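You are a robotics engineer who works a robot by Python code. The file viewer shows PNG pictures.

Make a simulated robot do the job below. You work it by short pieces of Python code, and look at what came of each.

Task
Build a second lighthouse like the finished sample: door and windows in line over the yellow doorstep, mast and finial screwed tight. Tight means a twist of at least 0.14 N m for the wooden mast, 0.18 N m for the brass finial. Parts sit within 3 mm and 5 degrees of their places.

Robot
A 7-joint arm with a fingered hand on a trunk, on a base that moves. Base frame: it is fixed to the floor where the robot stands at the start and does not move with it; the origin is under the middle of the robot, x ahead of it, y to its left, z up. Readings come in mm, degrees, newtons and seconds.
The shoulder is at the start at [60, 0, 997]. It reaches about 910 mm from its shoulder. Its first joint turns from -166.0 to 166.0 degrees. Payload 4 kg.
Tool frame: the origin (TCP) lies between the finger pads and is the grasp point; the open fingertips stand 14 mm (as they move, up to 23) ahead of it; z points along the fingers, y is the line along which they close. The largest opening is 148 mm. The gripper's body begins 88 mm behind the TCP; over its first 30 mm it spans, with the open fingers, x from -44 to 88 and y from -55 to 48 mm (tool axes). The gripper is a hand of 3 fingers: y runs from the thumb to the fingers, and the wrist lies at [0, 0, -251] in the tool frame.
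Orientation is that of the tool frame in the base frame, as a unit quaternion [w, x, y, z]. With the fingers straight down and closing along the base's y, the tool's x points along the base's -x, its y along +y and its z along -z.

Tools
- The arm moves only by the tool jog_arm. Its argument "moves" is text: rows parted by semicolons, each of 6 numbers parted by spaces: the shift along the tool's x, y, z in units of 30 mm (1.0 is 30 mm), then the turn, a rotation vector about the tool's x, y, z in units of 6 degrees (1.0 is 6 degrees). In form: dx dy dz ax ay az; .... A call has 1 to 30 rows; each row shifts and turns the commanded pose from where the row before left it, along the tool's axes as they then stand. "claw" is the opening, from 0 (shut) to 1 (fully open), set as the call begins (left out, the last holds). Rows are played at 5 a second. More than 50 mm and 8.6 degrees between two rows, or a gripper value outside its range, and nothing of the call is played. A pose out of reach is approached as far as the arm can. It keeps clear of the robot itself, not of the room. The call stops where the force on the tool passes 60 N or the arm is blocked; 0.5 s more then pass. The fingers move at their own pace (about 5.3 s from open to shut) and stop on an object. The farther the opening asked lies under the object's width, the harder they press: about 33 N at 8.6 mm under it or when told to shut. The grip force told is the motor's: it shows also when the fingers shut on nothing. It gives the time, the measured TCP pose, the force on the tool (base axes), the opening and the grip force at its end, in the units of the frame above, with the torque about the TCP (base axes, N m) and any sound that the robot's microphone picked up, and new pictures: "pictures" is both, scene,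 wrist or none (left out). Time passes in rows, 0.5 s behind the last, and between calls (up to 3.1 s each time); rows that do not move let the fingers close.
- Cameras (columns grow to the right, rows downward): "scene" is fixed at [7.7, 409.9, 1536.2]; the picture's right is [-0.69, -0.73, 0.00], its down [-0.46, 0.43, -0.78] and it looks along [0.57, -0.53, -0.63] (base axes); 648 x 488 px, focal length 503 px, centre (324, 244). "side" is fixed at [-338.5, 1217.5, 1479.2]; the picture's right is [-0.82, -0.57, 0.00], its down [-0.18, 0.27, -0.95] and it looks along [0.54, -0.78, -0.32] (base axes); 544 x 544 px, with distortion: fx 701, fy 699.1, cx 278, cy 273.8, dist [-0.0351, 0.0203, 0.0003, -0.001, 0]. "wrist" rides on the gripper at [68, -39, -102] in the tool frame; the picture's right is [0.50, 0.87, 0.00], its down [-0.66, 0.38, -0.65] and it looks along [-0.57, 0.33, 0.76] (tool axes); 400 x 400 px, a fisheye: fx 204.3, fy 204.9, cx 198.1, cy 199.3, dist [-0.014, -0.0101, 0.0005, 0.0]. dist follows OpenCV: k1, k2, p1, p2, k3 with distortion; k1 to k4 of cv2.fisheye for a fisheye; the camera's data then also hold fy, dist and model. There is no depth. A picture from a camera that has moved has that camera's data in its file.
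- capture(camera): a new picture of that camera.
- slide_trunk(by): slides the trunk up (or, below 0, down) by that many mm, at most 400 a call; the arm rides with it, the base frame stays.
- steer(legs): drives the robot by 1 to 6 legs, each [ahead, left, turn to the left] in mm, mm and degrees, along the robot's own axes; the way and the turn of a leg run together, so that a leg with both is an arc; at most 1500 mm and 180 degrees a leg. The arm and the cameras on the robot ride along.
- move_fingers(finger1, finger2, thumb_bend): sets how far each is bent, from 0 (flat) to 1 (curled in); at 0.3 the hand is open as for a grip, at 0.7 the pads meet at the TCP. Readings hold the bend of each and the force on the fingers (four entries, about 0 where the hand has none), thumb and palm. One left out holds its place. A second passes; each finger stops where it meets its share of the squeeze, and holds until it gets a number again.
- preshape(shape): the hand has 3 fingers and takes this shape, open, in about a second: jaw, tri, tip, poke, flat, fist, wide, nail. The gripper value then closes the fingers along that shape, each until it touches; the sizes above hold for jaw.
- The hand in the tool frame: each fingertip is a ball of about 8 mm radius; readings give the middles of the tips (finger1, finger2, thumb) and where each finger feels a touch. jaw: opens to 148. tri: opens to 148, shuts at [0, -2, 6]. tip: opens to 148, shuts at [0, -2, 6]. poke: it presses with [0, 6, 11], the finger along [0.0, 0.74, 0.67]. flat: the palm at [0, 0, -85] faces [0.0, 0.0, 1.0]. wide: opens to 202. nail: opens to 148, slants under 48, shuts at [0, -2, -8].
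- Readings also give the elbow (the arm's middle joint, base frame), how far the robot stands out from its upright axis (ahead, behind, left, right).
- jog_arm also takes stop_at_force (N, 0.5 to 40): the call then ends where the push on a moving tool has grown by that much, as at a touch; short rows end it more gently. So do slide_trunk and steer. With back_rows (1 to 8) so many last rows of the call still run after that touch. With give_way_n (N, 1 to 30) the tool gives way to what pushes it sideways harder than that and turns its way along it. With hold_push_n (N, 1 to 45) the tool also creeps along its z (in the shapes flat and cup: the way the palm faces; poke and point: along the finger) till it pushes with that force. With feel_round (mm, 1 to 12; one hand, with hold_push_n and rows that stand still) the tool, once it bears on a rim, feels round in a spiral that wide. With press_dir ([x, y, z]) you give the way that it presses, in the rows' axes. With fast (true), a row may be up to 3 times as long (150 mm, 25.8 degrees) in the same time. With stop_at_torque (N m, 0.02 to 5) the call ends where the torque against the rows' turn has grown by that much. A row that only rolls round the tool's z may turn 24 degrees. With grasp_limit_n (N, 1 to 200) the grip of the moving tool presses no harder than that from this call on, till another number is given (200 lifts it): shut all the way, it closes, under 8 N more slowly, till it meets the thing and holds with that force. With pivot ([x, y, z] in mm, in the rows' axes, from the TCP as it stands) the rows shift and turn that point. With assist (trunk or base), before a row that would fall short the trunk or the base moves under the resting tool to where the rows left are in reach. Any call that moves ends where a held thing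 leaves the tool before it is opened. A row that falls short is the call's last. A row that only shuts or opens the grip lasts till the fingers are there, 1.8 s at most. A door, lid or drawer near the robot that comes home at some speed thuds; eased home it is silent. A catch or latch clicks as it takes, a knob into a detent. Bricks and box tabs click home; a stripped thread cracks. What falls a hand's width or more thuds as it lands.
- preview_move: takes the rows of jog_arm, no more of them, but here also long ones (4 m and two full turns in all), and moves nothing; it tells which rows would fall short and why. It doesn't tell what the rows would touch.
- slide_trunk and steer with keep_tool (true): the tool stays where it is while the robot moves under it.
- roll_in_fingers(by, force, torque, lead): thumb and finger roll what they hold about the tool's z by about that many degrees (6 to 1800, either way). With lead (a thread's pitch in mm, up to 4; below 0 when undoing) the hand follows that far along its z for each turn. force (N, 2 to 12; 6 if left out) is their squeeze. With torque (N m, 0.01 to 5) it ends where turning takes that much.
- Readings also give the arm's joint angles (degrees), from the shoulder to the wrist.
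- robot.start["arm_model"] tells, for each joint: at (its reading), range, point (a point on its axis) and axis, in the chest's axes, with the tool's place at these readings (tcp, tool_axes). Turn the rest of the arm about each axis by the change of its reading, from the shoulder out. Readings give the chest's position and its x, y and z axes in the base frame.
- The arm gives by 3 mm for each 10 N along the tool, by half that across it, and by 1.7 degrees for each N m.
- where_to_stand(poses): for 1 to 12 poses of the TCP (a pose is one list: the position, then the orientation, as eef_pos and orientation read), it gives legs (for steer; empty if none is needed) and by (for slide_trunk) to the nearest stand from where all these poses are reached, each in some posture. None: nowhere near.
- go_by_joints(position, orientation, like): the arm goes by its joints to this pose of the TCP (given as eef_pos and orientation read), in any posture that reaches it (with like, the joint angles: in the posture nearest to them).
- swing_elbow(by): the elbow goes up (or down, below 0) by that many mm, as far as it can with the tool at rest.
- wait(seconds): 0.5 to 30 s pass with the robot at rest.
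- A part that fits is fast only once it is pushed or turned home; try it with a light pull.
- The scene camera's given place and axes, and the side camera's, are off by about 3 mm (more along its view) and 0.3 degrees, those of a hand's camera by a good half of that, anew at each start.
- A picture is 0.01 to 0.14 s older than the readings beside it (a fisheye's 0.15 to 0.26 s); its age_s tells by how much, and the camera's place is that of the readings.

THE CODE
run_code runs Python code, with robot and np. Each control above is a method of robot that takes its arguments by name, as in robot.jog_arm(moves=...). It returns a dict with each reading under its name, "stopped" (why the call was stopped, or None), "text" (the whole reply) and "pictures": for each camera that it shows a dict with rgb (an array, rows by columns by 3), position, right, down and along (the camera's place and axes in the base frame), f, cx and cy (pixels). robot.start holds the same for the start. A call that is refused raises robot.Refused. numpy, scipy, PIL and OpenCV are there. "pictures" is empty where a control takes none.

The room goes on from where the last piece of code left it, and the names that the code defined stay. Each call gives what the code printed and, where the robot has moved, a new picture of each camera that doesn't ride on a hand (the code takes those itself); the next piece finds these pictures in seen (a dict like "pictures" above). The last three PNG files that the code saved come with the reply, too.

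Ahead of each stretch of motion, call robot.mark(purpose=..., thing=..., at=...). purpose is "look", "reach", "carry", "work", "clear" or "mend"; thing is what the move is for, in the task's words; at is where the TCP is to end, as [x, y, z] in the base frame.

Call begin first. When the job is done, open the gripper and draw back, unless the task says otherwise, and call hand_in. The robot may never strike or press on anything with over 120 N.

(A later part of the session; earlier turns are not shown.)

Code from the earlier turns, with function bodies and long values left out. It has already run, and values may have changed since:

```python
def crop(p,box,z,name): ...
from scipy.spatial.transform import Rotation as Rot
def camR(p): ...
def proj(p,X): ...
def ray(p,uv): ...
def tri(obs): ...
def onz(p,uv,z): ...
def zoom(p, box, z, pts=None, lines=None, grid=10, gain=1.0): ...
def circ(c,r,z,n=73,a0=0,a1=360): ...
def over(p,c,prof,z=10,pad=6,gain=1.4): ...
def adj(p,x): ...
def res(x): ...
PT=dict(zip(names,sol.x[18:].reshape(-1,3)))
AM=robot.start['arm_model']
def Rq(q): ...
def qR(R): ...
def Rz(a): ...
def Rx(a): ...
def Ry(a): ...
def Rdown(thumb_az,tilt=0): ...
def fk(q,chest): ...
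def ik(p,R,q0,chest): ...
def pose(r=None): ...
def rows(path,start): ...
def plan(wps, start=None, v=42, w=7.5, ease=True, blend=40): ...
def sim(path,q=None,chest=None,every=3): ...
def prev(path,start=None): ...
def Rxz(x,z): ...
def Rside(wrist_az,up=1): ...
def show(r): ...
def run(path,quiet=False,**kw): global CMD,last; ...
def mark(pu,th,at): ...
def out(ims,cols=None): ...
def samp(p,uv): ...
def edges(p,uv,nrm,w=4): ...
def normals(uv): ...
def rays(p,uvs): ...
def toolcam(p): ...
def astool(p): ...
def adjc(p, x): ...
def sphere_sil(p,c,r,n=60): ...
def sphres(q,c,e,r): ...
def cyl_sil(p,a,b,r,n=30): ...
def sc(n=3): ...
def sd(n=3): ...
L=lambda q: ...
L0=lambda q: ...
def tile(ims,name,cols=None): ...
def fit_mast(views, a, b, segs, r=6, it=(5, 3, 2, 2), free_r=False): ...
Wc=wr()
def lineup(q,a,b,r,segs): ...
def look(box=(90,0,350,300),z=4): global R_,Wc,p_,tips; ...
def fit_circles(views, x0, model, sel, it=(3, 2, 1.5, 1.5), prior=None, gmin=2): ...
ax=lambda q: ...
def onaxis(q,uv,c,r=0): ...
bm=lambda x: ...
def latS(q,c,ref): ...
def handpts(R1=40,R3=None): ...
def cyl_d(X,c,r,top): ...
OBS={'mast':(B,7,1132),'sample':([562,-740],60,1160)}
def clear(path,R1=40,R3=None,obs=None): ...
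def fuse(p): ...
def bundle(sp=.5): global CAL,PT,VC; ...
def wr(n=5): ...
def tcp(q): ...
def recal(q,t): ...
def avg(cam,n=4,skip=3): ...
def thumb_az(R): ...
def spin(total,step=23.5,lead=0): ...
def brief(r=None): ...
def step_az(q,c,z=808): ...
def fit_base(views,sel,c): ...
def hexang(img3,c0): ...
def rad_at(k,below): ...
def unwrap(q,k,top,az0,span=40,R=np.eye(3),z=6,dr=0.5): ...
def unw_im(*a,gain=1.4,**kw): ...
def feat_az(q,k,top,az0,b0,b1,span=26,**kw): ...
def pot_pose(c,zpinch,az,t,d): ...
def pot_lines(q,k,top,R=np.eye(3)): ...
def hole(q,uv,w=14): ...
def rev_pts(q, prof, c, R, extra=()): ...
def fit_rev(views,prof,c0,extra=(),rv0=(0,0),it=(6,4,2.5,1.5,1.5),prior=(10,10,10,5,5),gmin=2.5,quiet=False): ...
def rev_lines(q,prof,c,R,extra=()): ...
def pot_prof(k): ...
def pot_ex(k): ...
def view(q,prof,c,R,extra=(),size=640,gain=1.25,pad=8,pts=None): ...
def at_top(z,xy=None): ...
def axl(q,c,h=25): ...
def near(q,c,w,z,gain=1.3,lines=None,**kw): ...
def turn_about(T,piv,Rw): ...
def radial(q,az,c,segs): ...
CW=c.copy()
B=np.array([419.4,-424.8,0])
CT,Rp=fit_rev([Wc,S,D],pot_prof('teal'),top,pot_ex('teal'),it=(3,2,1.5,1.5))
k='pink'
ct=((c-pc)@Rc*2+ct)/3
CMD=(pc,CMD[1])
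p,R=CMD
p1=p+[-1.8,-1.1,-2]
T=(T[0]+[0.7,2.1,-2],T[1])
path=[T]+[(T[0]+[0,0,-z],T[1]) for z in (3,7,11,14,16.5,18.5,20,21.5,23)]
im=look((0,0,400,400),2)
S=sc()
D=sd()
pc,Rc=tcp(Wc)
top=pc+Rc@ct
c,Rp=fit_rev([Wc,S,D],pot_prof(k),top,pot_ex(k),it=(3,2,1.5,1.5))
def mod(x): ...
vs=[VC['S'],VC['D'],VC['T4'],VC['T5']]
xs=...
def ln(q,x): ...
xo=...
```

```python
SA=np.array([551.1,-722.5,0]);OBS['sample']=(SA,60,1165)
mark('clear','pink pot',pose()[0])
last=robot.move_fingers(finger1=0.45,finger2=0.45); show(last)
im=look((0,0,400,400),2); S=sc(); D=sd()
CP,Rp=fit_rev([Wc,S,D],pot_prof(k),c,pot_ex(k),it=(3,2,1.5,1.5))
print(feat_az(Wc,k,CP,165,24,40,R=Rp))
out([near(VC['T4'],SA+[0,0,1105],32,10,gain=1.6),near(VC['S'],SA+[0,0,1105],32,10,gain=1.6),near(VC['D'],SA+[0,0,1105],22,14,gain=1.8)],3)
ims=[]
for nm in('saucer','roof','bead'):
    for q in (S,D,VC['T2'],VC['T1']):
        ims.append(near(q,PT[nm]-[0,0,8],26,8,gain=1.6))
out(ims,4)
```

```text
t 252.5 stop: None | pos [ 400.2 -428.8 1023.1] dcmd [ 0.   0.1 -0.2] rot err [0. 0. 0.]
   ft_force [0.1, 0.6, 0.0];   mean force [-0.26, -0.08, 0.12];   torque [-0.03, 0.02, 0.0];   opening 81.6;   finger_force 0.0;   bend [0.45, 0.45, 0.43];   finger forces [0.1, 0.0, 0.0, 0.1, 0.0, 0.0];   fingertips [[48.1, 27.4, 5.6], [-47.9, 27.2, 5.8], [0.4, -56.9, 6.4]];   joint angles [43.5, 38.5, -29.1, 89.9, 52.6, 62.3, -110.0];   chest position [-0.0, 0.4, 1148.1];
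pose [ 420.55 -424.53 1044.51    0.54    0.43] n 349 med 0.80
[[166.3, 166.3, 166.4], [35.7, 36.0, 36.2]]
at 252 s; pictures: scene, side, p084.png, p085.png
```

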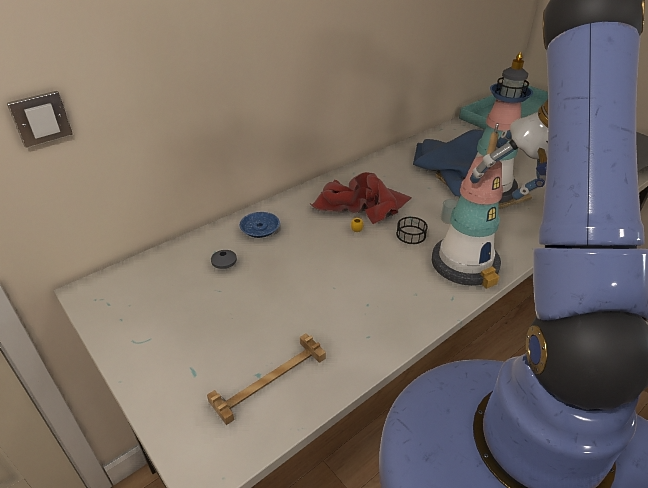

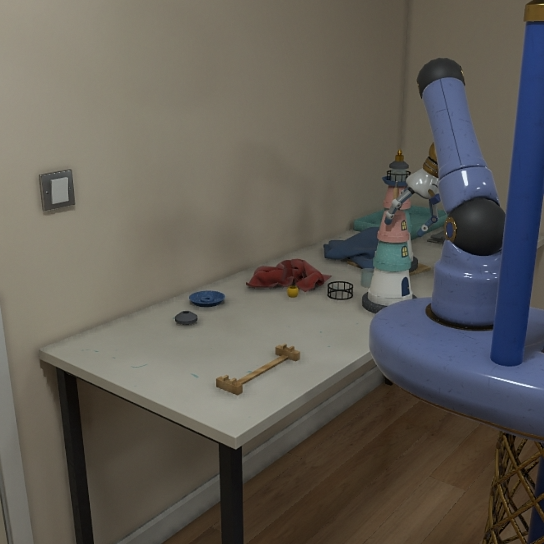

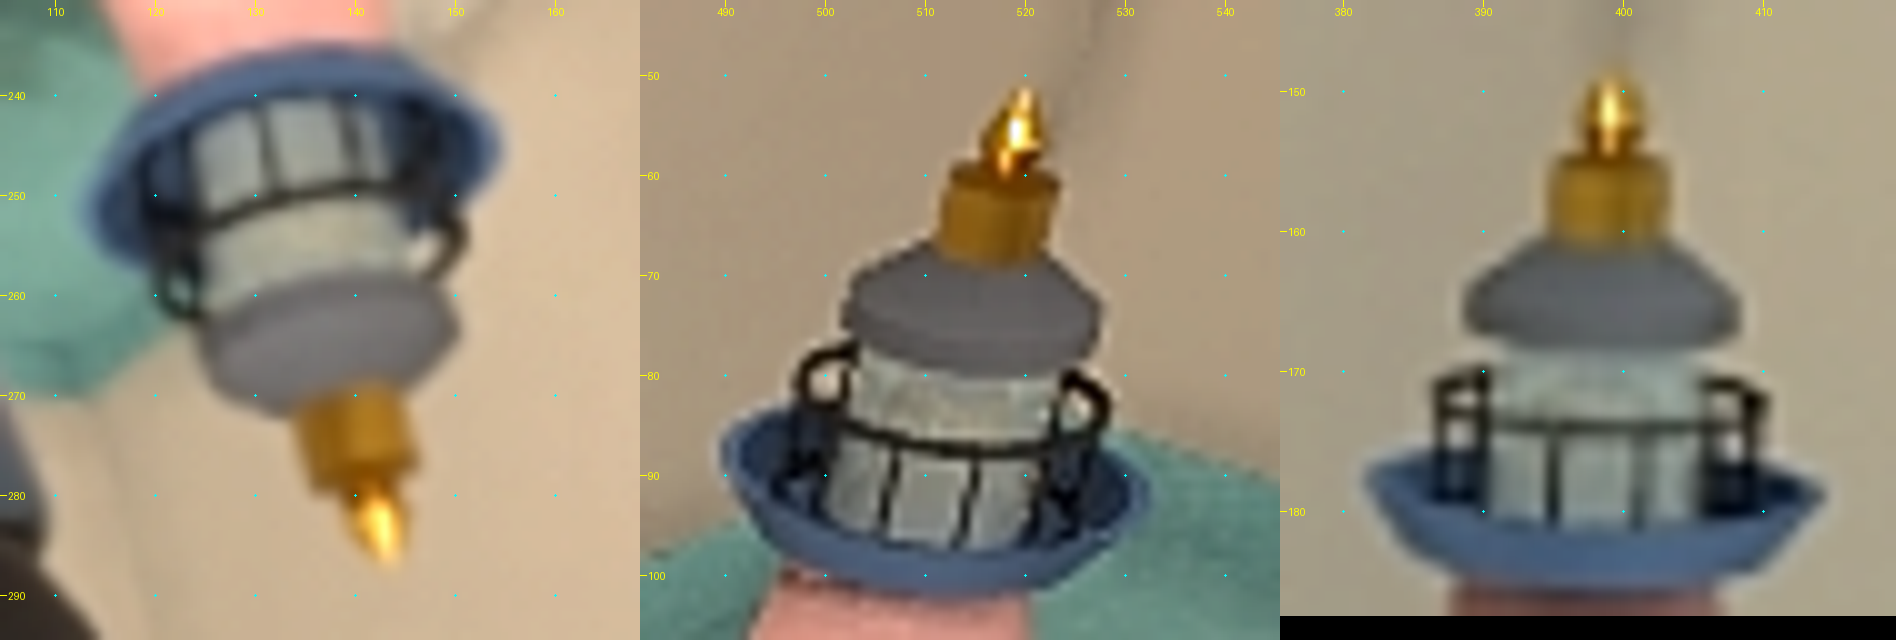

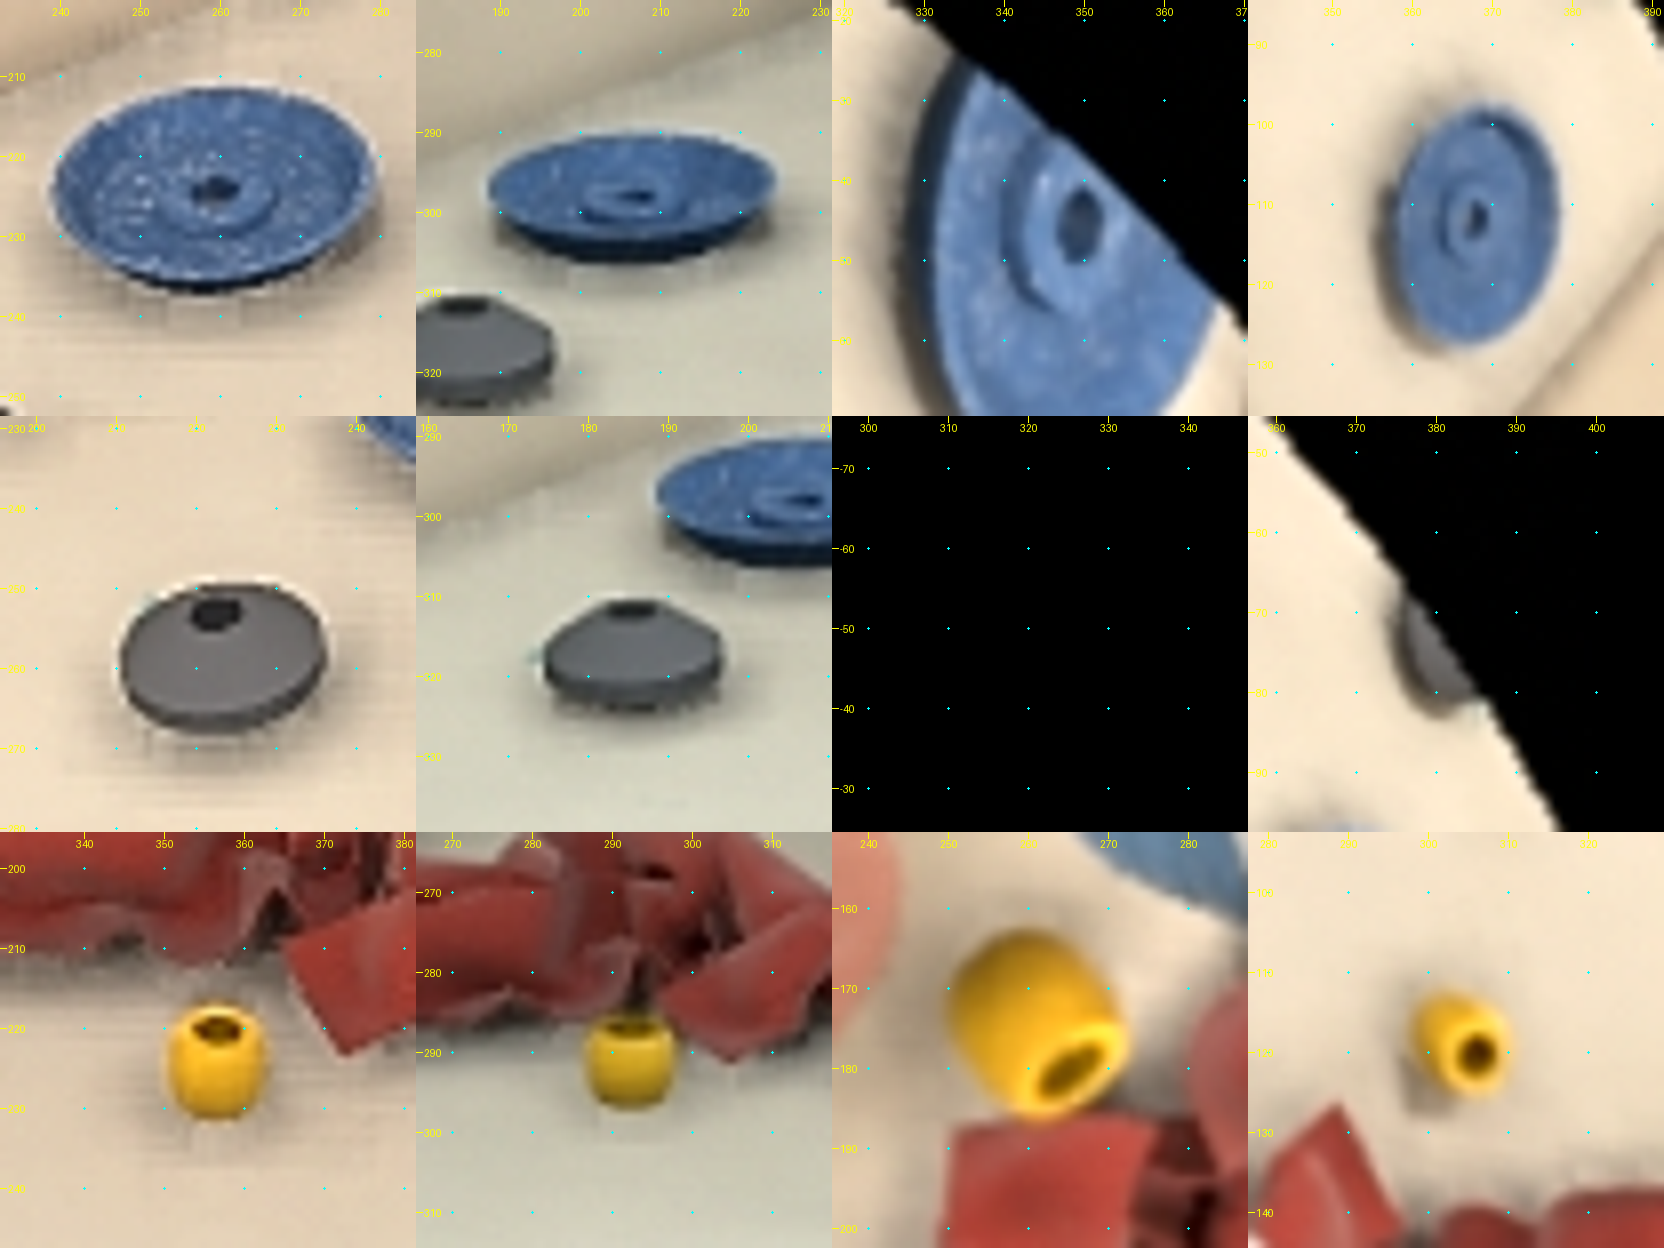

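```python
sh=np.array([60,0,0.])
L=lambda q:[proj(q,circ(sh,175,z)) for z in (930,970)]+[proj(q,circ([0,0],r,z)) for r,z in((100,780),(130,740))]
out([zoom(S,(360,340,648,488),4,gain=1.5,lines=L(S),grid=20),zoom(D,(350,280,544,544),4,gain=1.8,lines=L(D),grid=20)],2)
out(zoom(D,(0,300,544,544),3,gain=2.5,grid=20))
for uv in((499,440),(494,470),(489,500),(484,540)): print(onaxis(D,uv,np.array([0,0,0.])))
print(AM['point'],AM['range'])
from scipy.spatial.transform import Rotation as Rot
def quat(R): x=Rot.from_matrix(R).as_quat();return [x[3],x[0],x[1],x[2]]
P=[[847,-164,796]+quat(Rdown(180)),[799,-23,796]+quat(Rdown(180)),[420,-425,1150]+quat(Rdown(180)),[546,-540,820]+quat(Rdown(180)),[461,-565,796]+quat(Rdown(230))]
print(robot.where_to_stand(poses=[[float(v) for v in p] for p in P]))
```

```text
(array([-23.62,  -6.05, 731.07]), np.float64(-24.38))
(array([-21.26,  -5.49, 661.52]), np.float64(-21.96))
(array([-18.87,  -4.91, 589.45]), np.float64(-19.5))
(array([-18.79,  -4.89, 490.12]), np.float64(-19.42))
[[60.0, 0.0, -161.7], [60.1, 0.0, 0.2], [21.6, -1.2, 93.6], [-48.1, -33.5, 319.3], [16.8, -121.3, 329.9], [162.1, -278.9, 280.9], [162.1, -278.9, 210.9]] [[-164.0, 164.0], [-84.0, 118.0], [-147.0, 147.0], [2.0, 147.0], [-164.0, 164.0], [-115.0, 115.0], [-172.0, 172.0]]
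{'stopped': None, 'text': 'legs: [[300.0, -75.0, 0.0]]\nby: 0.0', 'legs': [[300.0, -75.0, 0.0]], 'by': 0.0, 'pictures': {}}
at 252 s; pictures: scene, side, p086.png, p087.png
```

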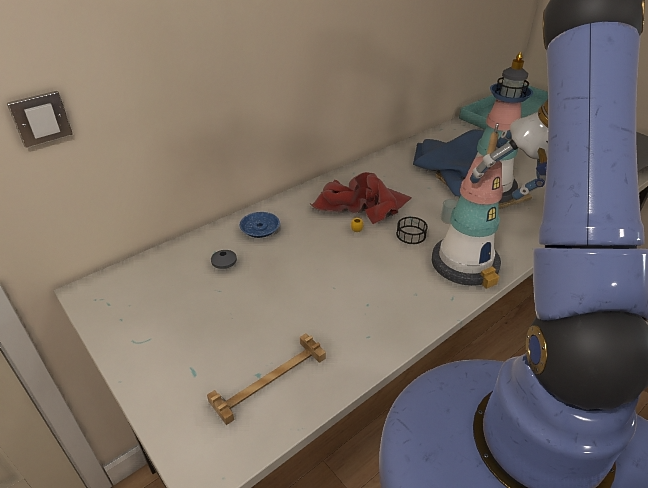

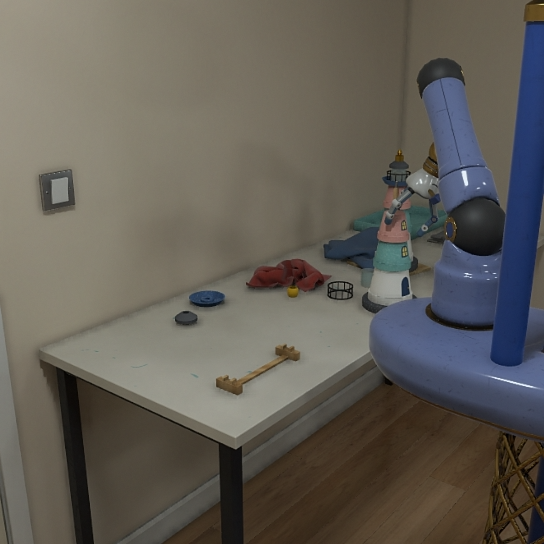

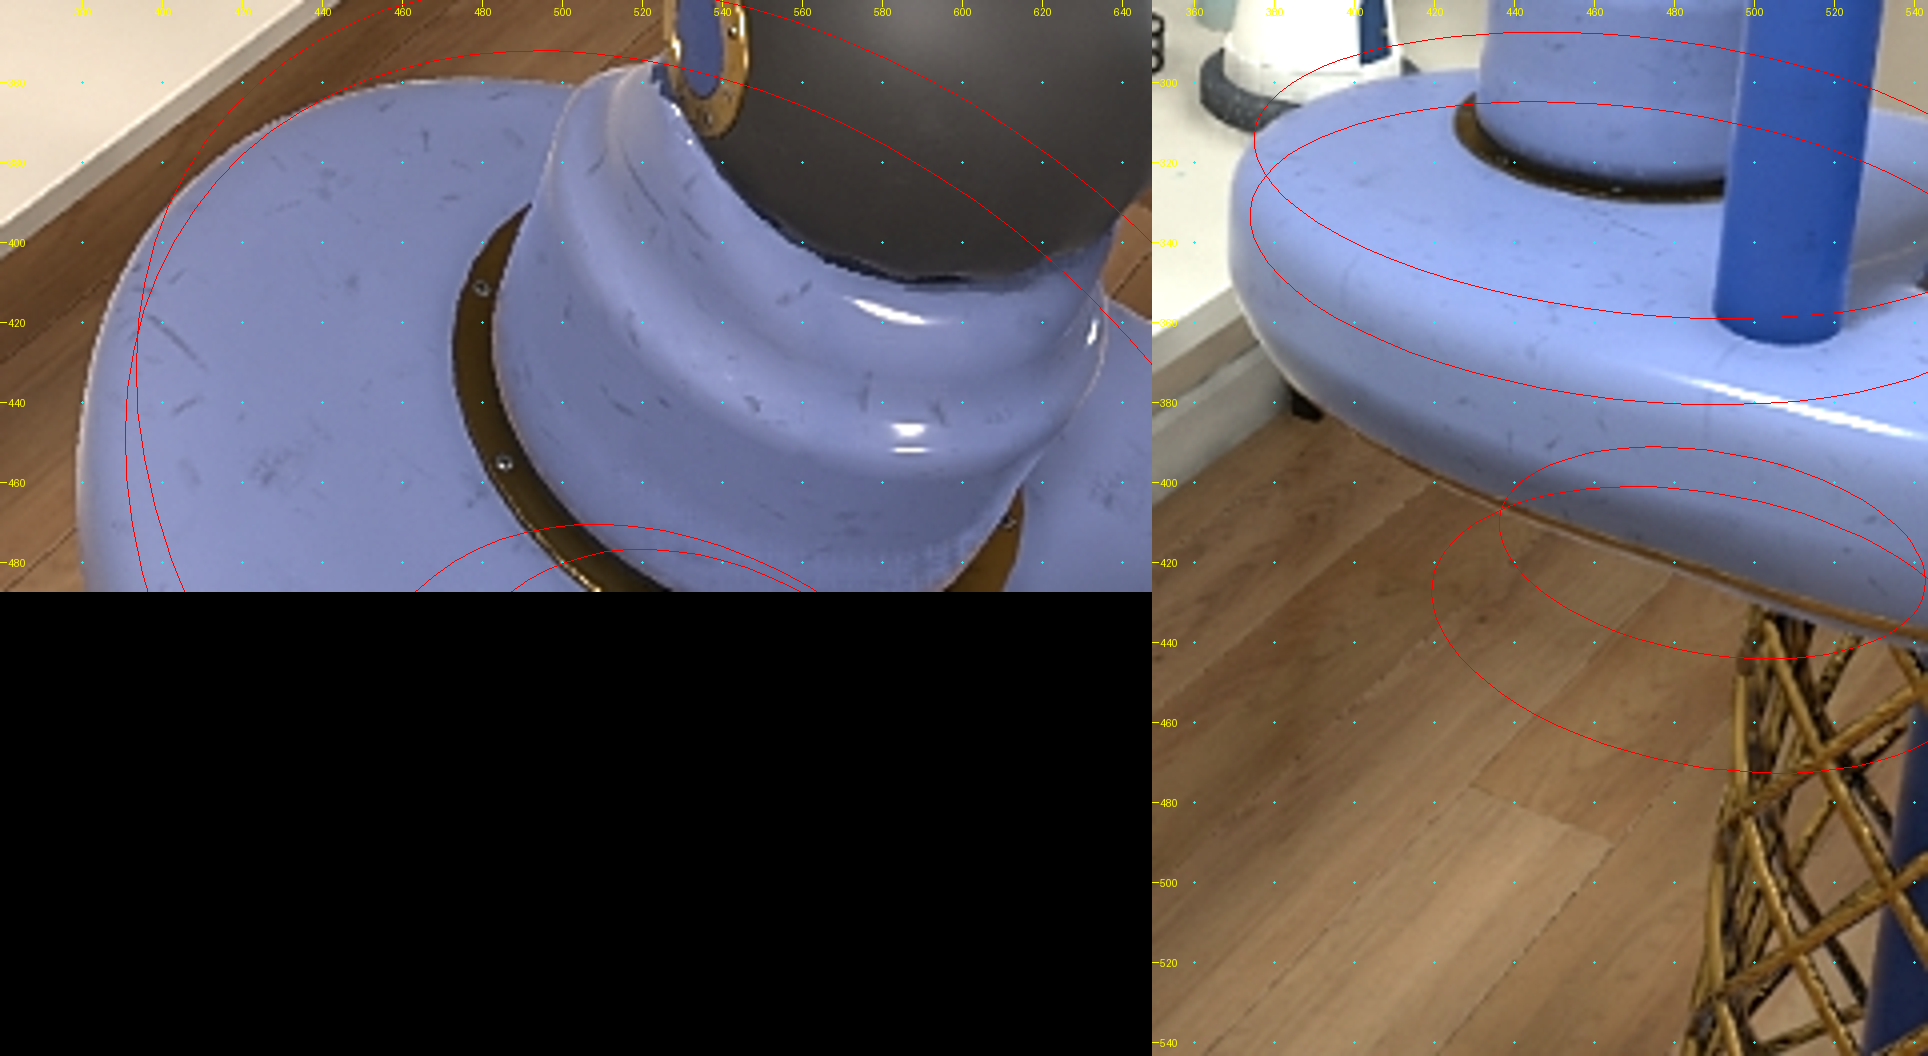

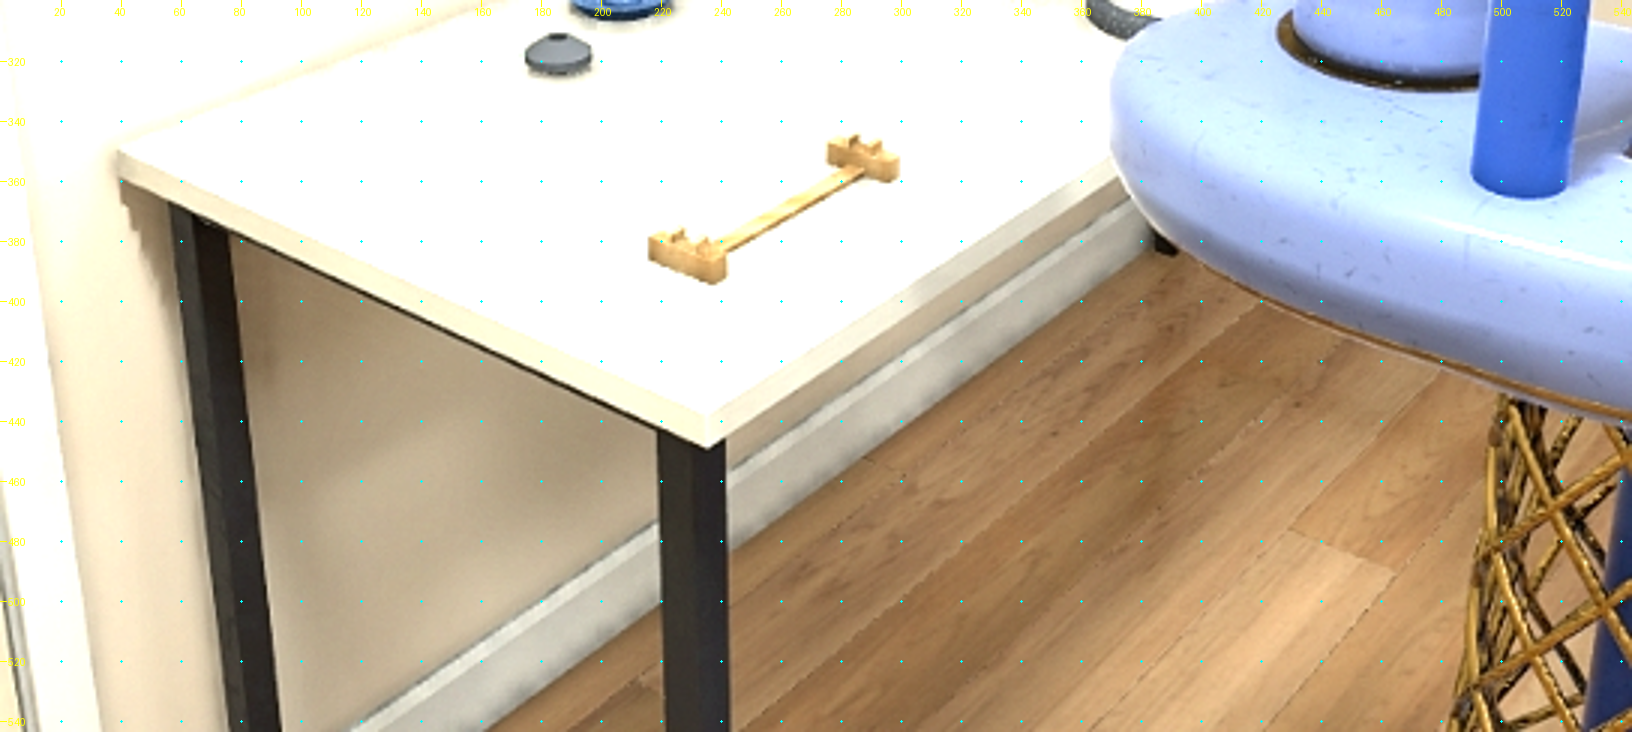

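```python
print(AM['tcp'])
for p in P: print(p[:3],robot.where_to_stand(poses=[[float(v) for v in p]])['text'].replace('\n',' '))
for x in (600,630,660,680,700,720): print(x,robot.where_to_stand(poses=[[float(v) for v in [x,0,796]+quat(Rdown(180))]])['text'].replace('\n',' '))
# platform outline from the scene picture at mid height
for uv in ((379,450),(385,415),(400,392),(425,370),(460,360),(500,361),(380,485)): print(uv,onz(S,uv,950).round())
for uv in ((369,335),(380,312),(400,301),(430,297),(380,372),(420,398),(480,423),(540,442)): print(uv,onz(D,uv,950).round(),onz(D,uv,880).round())
```

```text
[162.2, -278.9, 30.2]
[847, -164, 796] legs: [[300.0, 0.0, 0.0]] by: 0.0
[799, -23, 796] legs: [[225.0, 0.0, 0.0]] by: 0.0
[420, -425, 1150] legs: [[75.0, -75.0, 0.0]] by: 0.0
[546, -540, 820] legs: [[150.0, -150.0, 0.0]] by: 0.0
[461, -565, 796] legs: [[150.0, -150.0, 0.0]] by: 0.0
600 legs: [[75.0, 0.0, 0.0]] by: 0.0
630 legs: [[75.0, 0.0, 0.0]] by: 0.0
660 legs: [[75.0, 0.0, 0.0]] by: 0.0
680 legs: [[150.0, 0.0, 0.0]] by: 0.0
700 legs: [[150.0, 0.0, 0.0]] by: 0.0
720 legs: [[150.0, 0.0, 0.0]] by: 0.0
(379, 450) [196. 135. 950.]
(385, 415) [223.  93. 950.]
(400, 392) [232.  52. 950.]
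(425, 370) [232.  -3. 950.]
(460, 360) [208. -54. 950.]
(500, 361) [167. -95. 950.]
(380, 485) [166. 167. 950.]
(369, 335) [200. 132. 950.] [271. -11. 880.]
(380, 312) [235.  17. 950.] [ 311. -141.  880.]
(400, 301) [228. -62. 950.] [ 303. -232.  880.]
(430, 297) [ 186. -121.  950.] [ 255. -298.  880.]
(380, 372) [115. 258. 950.] [174. 131. 880.]
(420, 398) [ 24. 303. 950.] [ 72. 182. 880.]
(480, 423) [-78. 323. 950.] [-44. 204. 880.]
(540, 442) [-164.  325.  950.] [-141.  207.  880.]
at 252 s; pictures: scene, side
```

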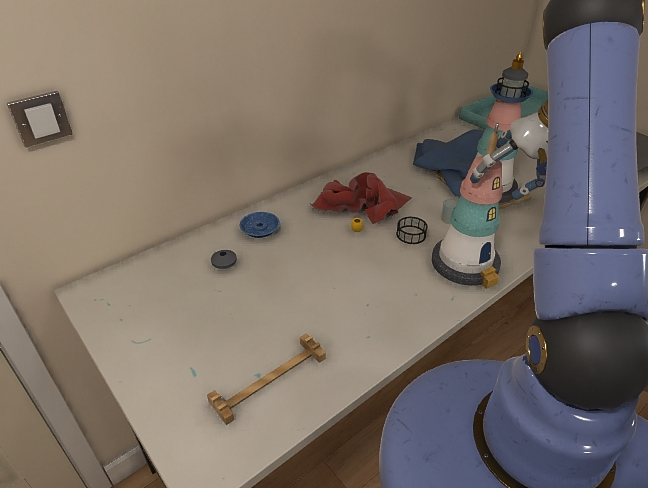

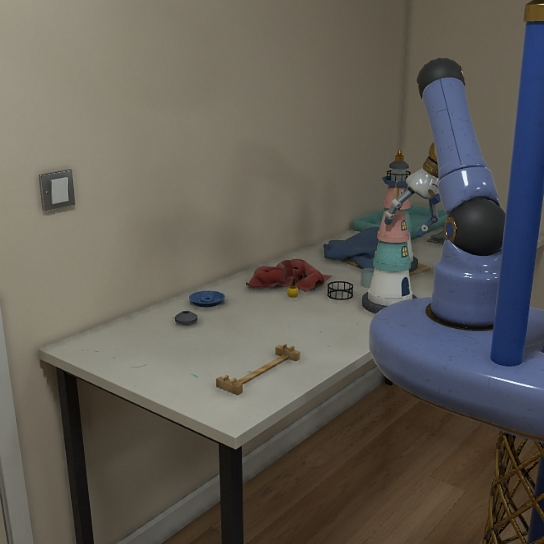

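```python
CMD=pose()
for x in (620,650,680,700):
    print(x,end=' ');prev([(np.array([330,-450,1100.]),Rdown(190,10)),(np.array([450,-100,1000.]),Rdown(180)),(np.array([x,0,796.]),Rdown(180))])
def armclear(q,chest,obs):
    pts=fk(q,chest)[2];o={}
    for nm,a,b,r in(('up',pts[1],pts[3],60),('fore',pts[3],pts[5],52)):
        X=np.linspace(a,b,40);o[nm]=round(min((cyl_d(X,*ob)-r).min() for ob in obs))
    return o
TOW=[(B,4,1127),(B,29,1108),(B,50,1062)]
for bx,by in((200,-150),(220,-150),(220,-120),(240,-120),(200,-190)):
    ch=np.array([bx,by,1148.]);print('base',bx,by,'tower to platform',round(min(np.hypot(420-bx-35,-425-by)-200,999)-48))
    for nm,p,az in(('saucer',(847,-164,796),180),('roof',(799,-23,796),180),('tower',(420,-425,1150),180),('towerlo',(420,-425,1060),180),('glass',(546,-540,820),180),('fin',(461,-565,796),230)):
        a=np.degrees(np.arctan2(-(p[1]-by),p[0]-bx-60))
        q,e=ik(np.array(p,float),Rdown(az),np.array([a,40,0,80,0,60,-60.]),ch);print('  ',nm,q.round(),round(e,1),armclear(q,ch,TOW))
```

```text
620 every row is in reach
fingertips at the last pose, as now bent (base frame): [[645.0, 48.0, 786.0], [645.0, -48.0, 787.0], [561.0, -1.0, 787.0]]
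650 every row is in reach
fingertips at the last pose, as now bent (base frame): [[675.0, 48.0, 786.0], [675.0, -48.0, 787.0], [591.0, -1.0, 787.0]]
680 every row is in reach
fingertips at the last pose, as now bent (base frame): [[705.0, 48.0, 786.0], [705.0, -48.0, 787.0], [621.0, 0.0, 787.0]]
700 every row is in reach
fingertips at the last pose, as now bent (base frame): [[725.0, 48.0, 786.0], [725.0, -48.0, 787.0], [641.0, 0.0, 787.0]]
base 200 -150 tower to platform 83
   saucer [ -5.  69. -12.  65.  15.  48.  -9.] 0.0 {'up': 203, 'fore': 284}
   roof [-23.  64. -15.  77.  21.  42.  -0.] 0.0 {'up': 221, 'fore': 362}
   tower [ 60.  -5.   0. 117.   0.  68. -60.] 0.0 {'up': 221, 'fore': 222}
   towerlo [ 60.   1.   0. 128.   0.  51. -60.] 0.0 {'up': 221, 'fore': 132}
   glass [ 53.  51.  -1.  98.   2.  31. -56.] 0.0 {'up': 128, 'fore': 41}
   fin [ 73.  53.  12. 102. -22.  27. -97.] 0.0 {'up': 126, 'fore': 20}
base 220 -150 tower to platform 73
   saucer [ -6.  65. -12.  72.  16.  44. -11.] 0.0 {'up': 203, 'fore': 301}
   roof [-24.  62. -16.  83.  23.  39.  -2.] 0.0 {'up': 212, 'fore': 374}
   tower [ 63.  -7.  -0. 119.  -0.  68. -63.] 0.0 {'up': 212, 'fore': 222}
   towerlo [ 63.  -0.  -0. 129.   0.  51. -63.] 0.0 {'up': 212, 'fore': 132}
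   glass [ 55.  50.  -1. 100.   2.  29. -57.] 0.0 {'up': 129, 'fore': 44}
   fin [ 76.  53.  12. 104. -23.  26. -98.] 0.0 {'up': 123, 'fore': 21}
base 220 -120 tower to platform 99
   saucer [ -2.  66. -12.  72.  15.  44. -14.] 0.0 {'up': 225, 'fore': 310}
   roof [-21.  61. -15.  85.  22.  38.  -5.] 0.0 {'up': 238, 'fore': 386}
   tower [ 65.  -3.  -0. 114.  -0.  68. -65.] 0.0 {'up': 238, 'fore': 222}
   towerlo [ 66.   4.   0. 124.  -0.  52. -65.] 0.0 {'up': 238, 'fore': 132}
   glass [ 57.  53.  -1.  94.   1.  33. -58.] 0.0 {'up': 132, 'fore': 38}
   fin [  78.   55.   13.   97.  -22.   30. -101.] 0.0 {'up': 125, 'fore': 12}
base 240 -120 tower to platform 90
   saucer [ -3.  63. -12.  78.  17.  41. -15.] 0.0 {'up': 224, 'fore': 324}
   roof [-22.  59. -16.  90.  24.  35.  -6.] 0.0 {'up': 230, 'fore': 396}
   tower [ 68.  -4.  -0. 116.  -0.  68. -68.] 0.0 {'up': 230, 'fore': 222}
   towerlo [ 69.   3.   0. 126.  -0.  52. -69.] 0.0 {'up': 230, 'fore': 132}
   glass [ 60.  52.  -0.  97.   0.  31. -60.] 0.0 {'up': 134, 'fore': 42}
   fin [  80.   55.   13.   99.  -23.   29. -102.] 0.0 {'up': 123, 'fore': 13}
base 200 -190 tower to platform 51
   saucer [ -9.  69. -12.  65.  15.  48.  -6.] 0.0 {'up': 174, 'fore': 270}
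   roof [-27.  66. -16.  73.  21.  44.   4.] 0.0 {'up': 189, 'fore': 340}
   tower [ 56. -11.   0. 123.   0.  68. -56.] 0.0 {'up': 189, 'fore': 222}
   towerlo [ 56.  -4.   0. 134.   0.  51. -56.] 0.0 {'up': 189, 'fore': 132}
   glass [ 49.  48.  -2. 105.   4.  26. -54.] 0.0 {'up': 121, 'fore': 49}
   fin [ 71.  50.  11. 110. -23.  21. -92.] 0.0 {'up': 120, 'fore': 29}
at 252 s; pictures: scene, side
```

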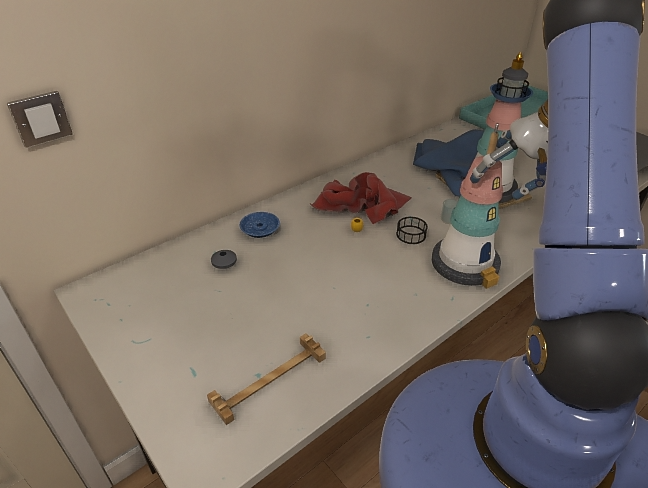

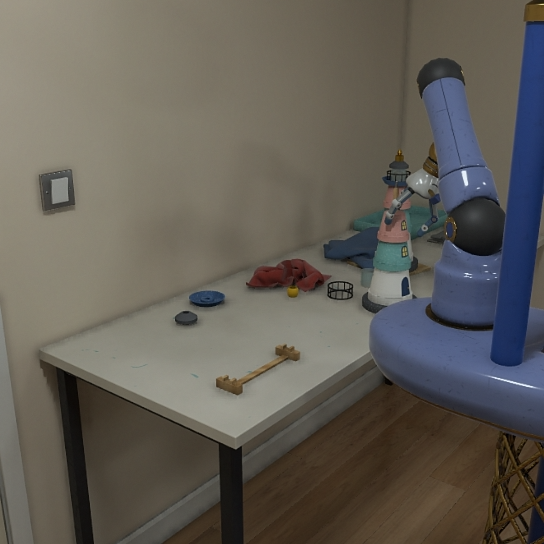

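```python
for uv in ((56,291),(200,224),(260,196),(330,164)): print(onz(S,uv,780).round())
VC['T6']=Wc;VC['S2']=S;VC['D2']=D
def mod(x): return [(np.array([x[0],x[1],x[2]]),x[3]),(np.array([x[0],x[1],780.3]),x[4]),(np.array([x[0],x[1],x[5]]),x[6]),(np.array([x[0],x[1],x[5]]),x[7])]
vs=[S,D,VC['T4'],VC['T6'],VC['T2']]
xs=fit_circles(vs,[847.2,-163.7,796,49.7,36,791.8,7.8,18],mod,[[(0,70,290),(2,-180,175)],[(0,70,290),(1,-50,50),(2,-180,175)],[(0,60,300),(2,-180,175)],[(0,70,290),(2,-180,175)],[(0,-40,20),(2,-180,175)]],it=(1.5,1.2,1),prior=[5,5,5,3,3,3,1,1])
l2=lambda q,x:[proj(q,circ(c_,r_,c_[2])) for c_,r_ in mod(x)]
out([near(q,PT['saucer'],26,10,lines=l2(q,xs),gain=1.6) for q in vs],3)
```

```text
[969. 293. 780.]
[965. -65. 780.]
[ 962. -254.  780.]
[ 957. -513.  780.]
fit [ 846.79 -163.07  795.81   49.25   36.42  791.62    7.21   18.  ] med res px 0.18
at 252 s; pictures: p088.png
```

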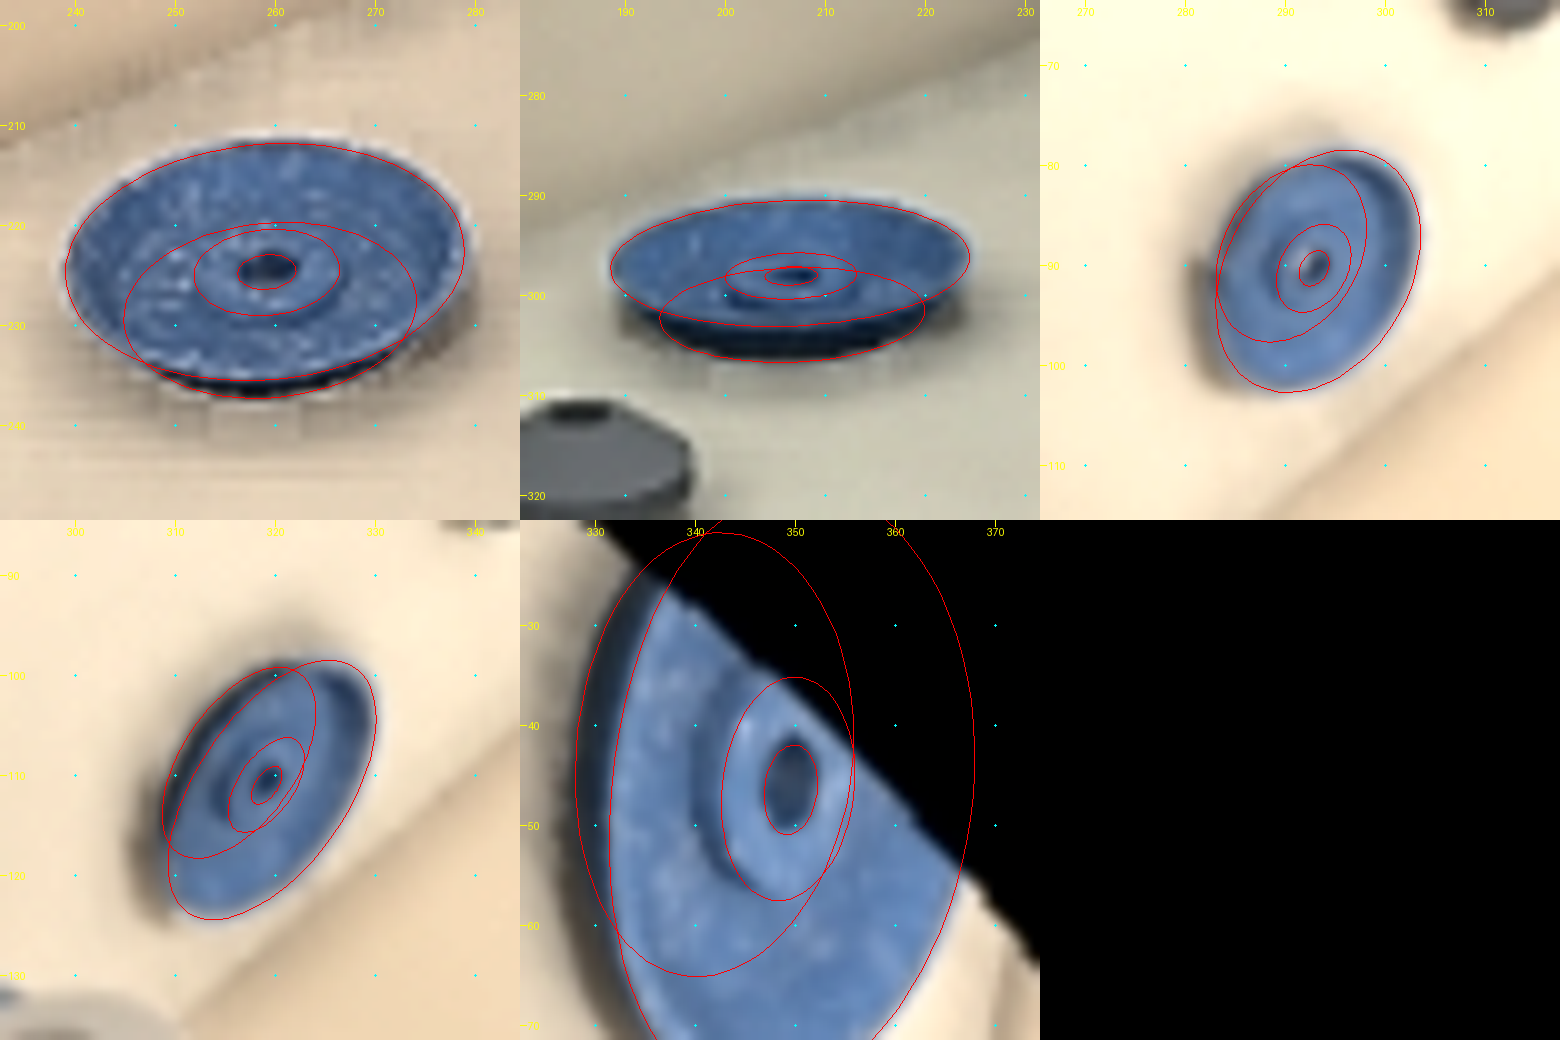

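```python
SAU=xs.copy()
OBS['pink']=(B,31,1045);OBS['pinkrim']=(B,41,986)
pc,Rc=tcp(Wc);az=thumb_az(Rc)%360;back=np.array([np.cos(np.radians(az)),np.sin(np.radians(az)),0]);CMD=(pc,pose()[1])
H=(np.array([615,-14,880.]),Rdown(185))
path=plan([(pc+back*24+[0,0,26],Rc),(pc+back*88+[0,0,45],Rdown(192,18)),((330,-330,1060),Rdown(188,10)),((470,-140,980),Rdown(185,2)),H])
print(len(path));clear(path,60,60);sim(path,every=5)
mark('reach','blue saucer',[847,-163,796])
r=run(path,claw=0.76)
print(r['shape'])
```

```text
19
mast min clearance 24 at row 0; sample min clearance 205 at row 0; white min clearance 89 at row 0; pink min clearance 11 at row 0; teal min clearance 36 at row 0; tealrim min clearance 81 at row 0; pinkrim min clearance 32 at row 0; 
0 [ 391. -431. 1033.] [  44.   37.  -30.   90.   52.   64. -110.] 0.0 elbow [ 213. -173. 1396.]
5 [ 328. -352. 1061.] [ 25.  21. -41. 107.  30.  56. -89.] 0.0 elbow [ 184.  -84. 1452.]
10 [ 432. -192. 1002.] [ -3.  24. -38. 115.  24.  45. -55.] 0.0 elbow [ 223.  -14. 1445.]
15 [561. -61. 918.] [-14.  46. -31.  95.  30.  47. -34.] 0.0 elbow [ 319.   48. 1361.]
18 [615. -14. 880.] [-16.  57. -29.  79.  31.  52. -26.] 0.0 elbow [ 353.   67. 1305.]
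t 256.7 stop: None | pos [611.6 -12.5 876.4] dcmd [-3.4  1.5 -3.6] rot err [-0.32 -0.01 -0.06]
   ft_force [-1.6, -0.6, 0.1];   torque [0.05, -0.03, 0.0];   opening 110.5;   finger_force 0.0;   bend [0.4, 0.4, 0.41];   finger forces [0.0, 0.1, 0.0, 0.1, 0.0, 0.0];   fingertips [[55.1, 32.5, 5.6], [-55.9, 32.4, 6.8], [-0.2, -64.2, 6.1]];   joint angles [-16.4, 56.9, -28.6, 80.1, 30.8, 50.9, -25.7];   joints allow a turn about the tool's z of [210.0, -200.0];   chest position [0.8, -1.0, 1149.2];
tip
at 257 s; pictures: scene, side
```

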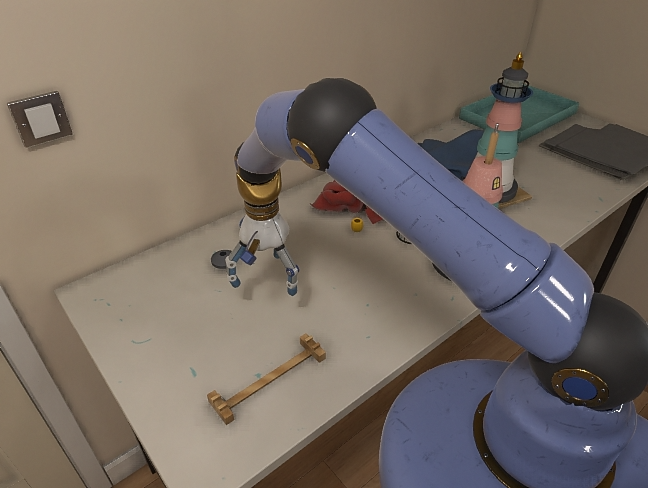

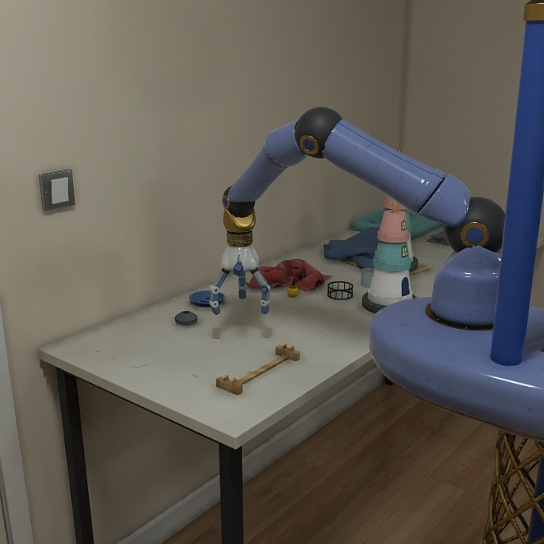

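```python
im0=look((0,0,400,400),2);VC['T7']=Wc
mark('reach','blue saucer',[800,-164,878])
last=robot.steer(legs=[[185,-150,0]]); print(last['text'])
CMD=pose()
im=look((0,0,400,400),2); S=sc(); D=sd()
print(S['position'],D['position'],tcp(Wc)[0])
out([im0,im],2)
```

```text
time_s: 258.7
eef_pos: [798.1, -158.6, 877.4]
orientation: [0.002, 0.676, 0.737, -0.001]
ft_force: [0.4, 0.5, 0.0]
torque: [-0.03, -0.05, 0.0]
opening: 110.5
finger_force: 0.1
shape: tip
bend: [0.4, 0.4, 0.41]
finger forces: [0.0, 0.0, 0.0, 0.0, 0.1, 0.0]
fingertips: [[55.1, 32.5, 5.6], [-55.9, 32.4, 6.8], [-0.2, -64.2, 6.1]]
joint angles: [-16.4, 56.8, -28.6, 80.2, 30.9, 50.7, -25.9]
elbow: [538.8, -80.7, 1309.0]
trunk travel left (down, up): [-585.0, 5.0]
robot x, y, heading: [190.8, -146.5, -0.1]
stands out: [666.0, 329.0, 311.0, 312.0]
chest position: [186.7, -146.2, 1149.8]
chest axes: [[1.0, 0.0017, 0.0005], [-0.0017, 1.0, -0.0005], [-0.0005, 0.0005, 1.0]]
[   7.04  408.13 1540.75] [-336.65 1215.84 1478.7 ] [ 798.02 -158.32  877.53]
at 259 s; pictures: scene, side, p089.png
```

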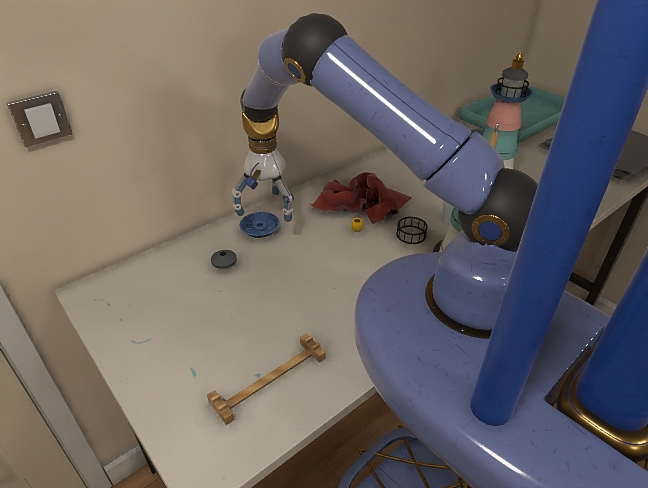

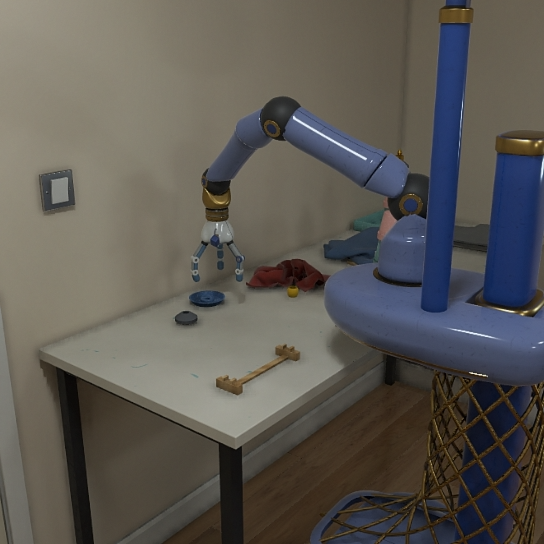

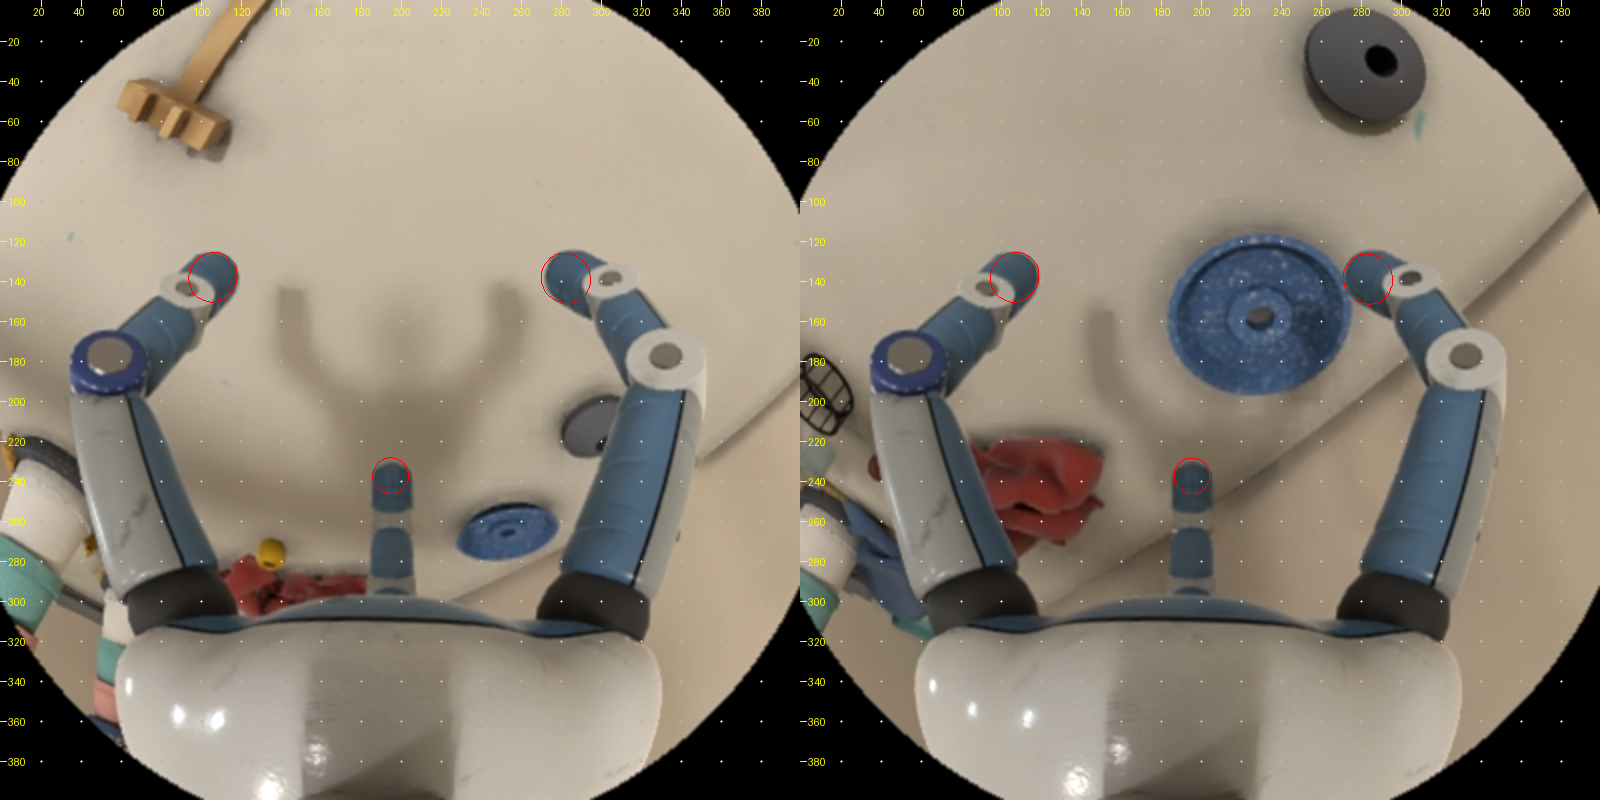

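```python
VC['T8']=Wc
def modS(x): return [(np.array([x[0],x[1],x[2]]),x[3]),(np.array([x[0],x[1],780.3]),x[4]),(np.array([x[0],x[1],x[5]]),x[6]),(np.array([x[0],x[1],x[5]]),x[7])]
x1=fit_circles([Wc],SAU,modS,[[(0,-180,175),(2,-180,175)]],it=(3,2,1.5,1),prior=[5,5,.3,1,3,.5,1,1])
print(onz(Wc,hole(Wc,(290,30)),808.5))
l2=lambda q,m,x:[proj(q,circ(c_,r_,c_[2])) for c_,r_ in m(x)]
out([near(Wc,PT['saucer'],55,7,lines=l2(Wc,modS,x1),gain=1.4),near(Wc,PT['saucer'],55,7,gain=1.6)],2)
```

```text
fit [ 846.19 -162.97  796.03   50.45   36.42  791.11    7.84   18.  ] med res px 0.13
[798.09 -22.59 808.5 ]
at 259 s; pictures: p090.png
```

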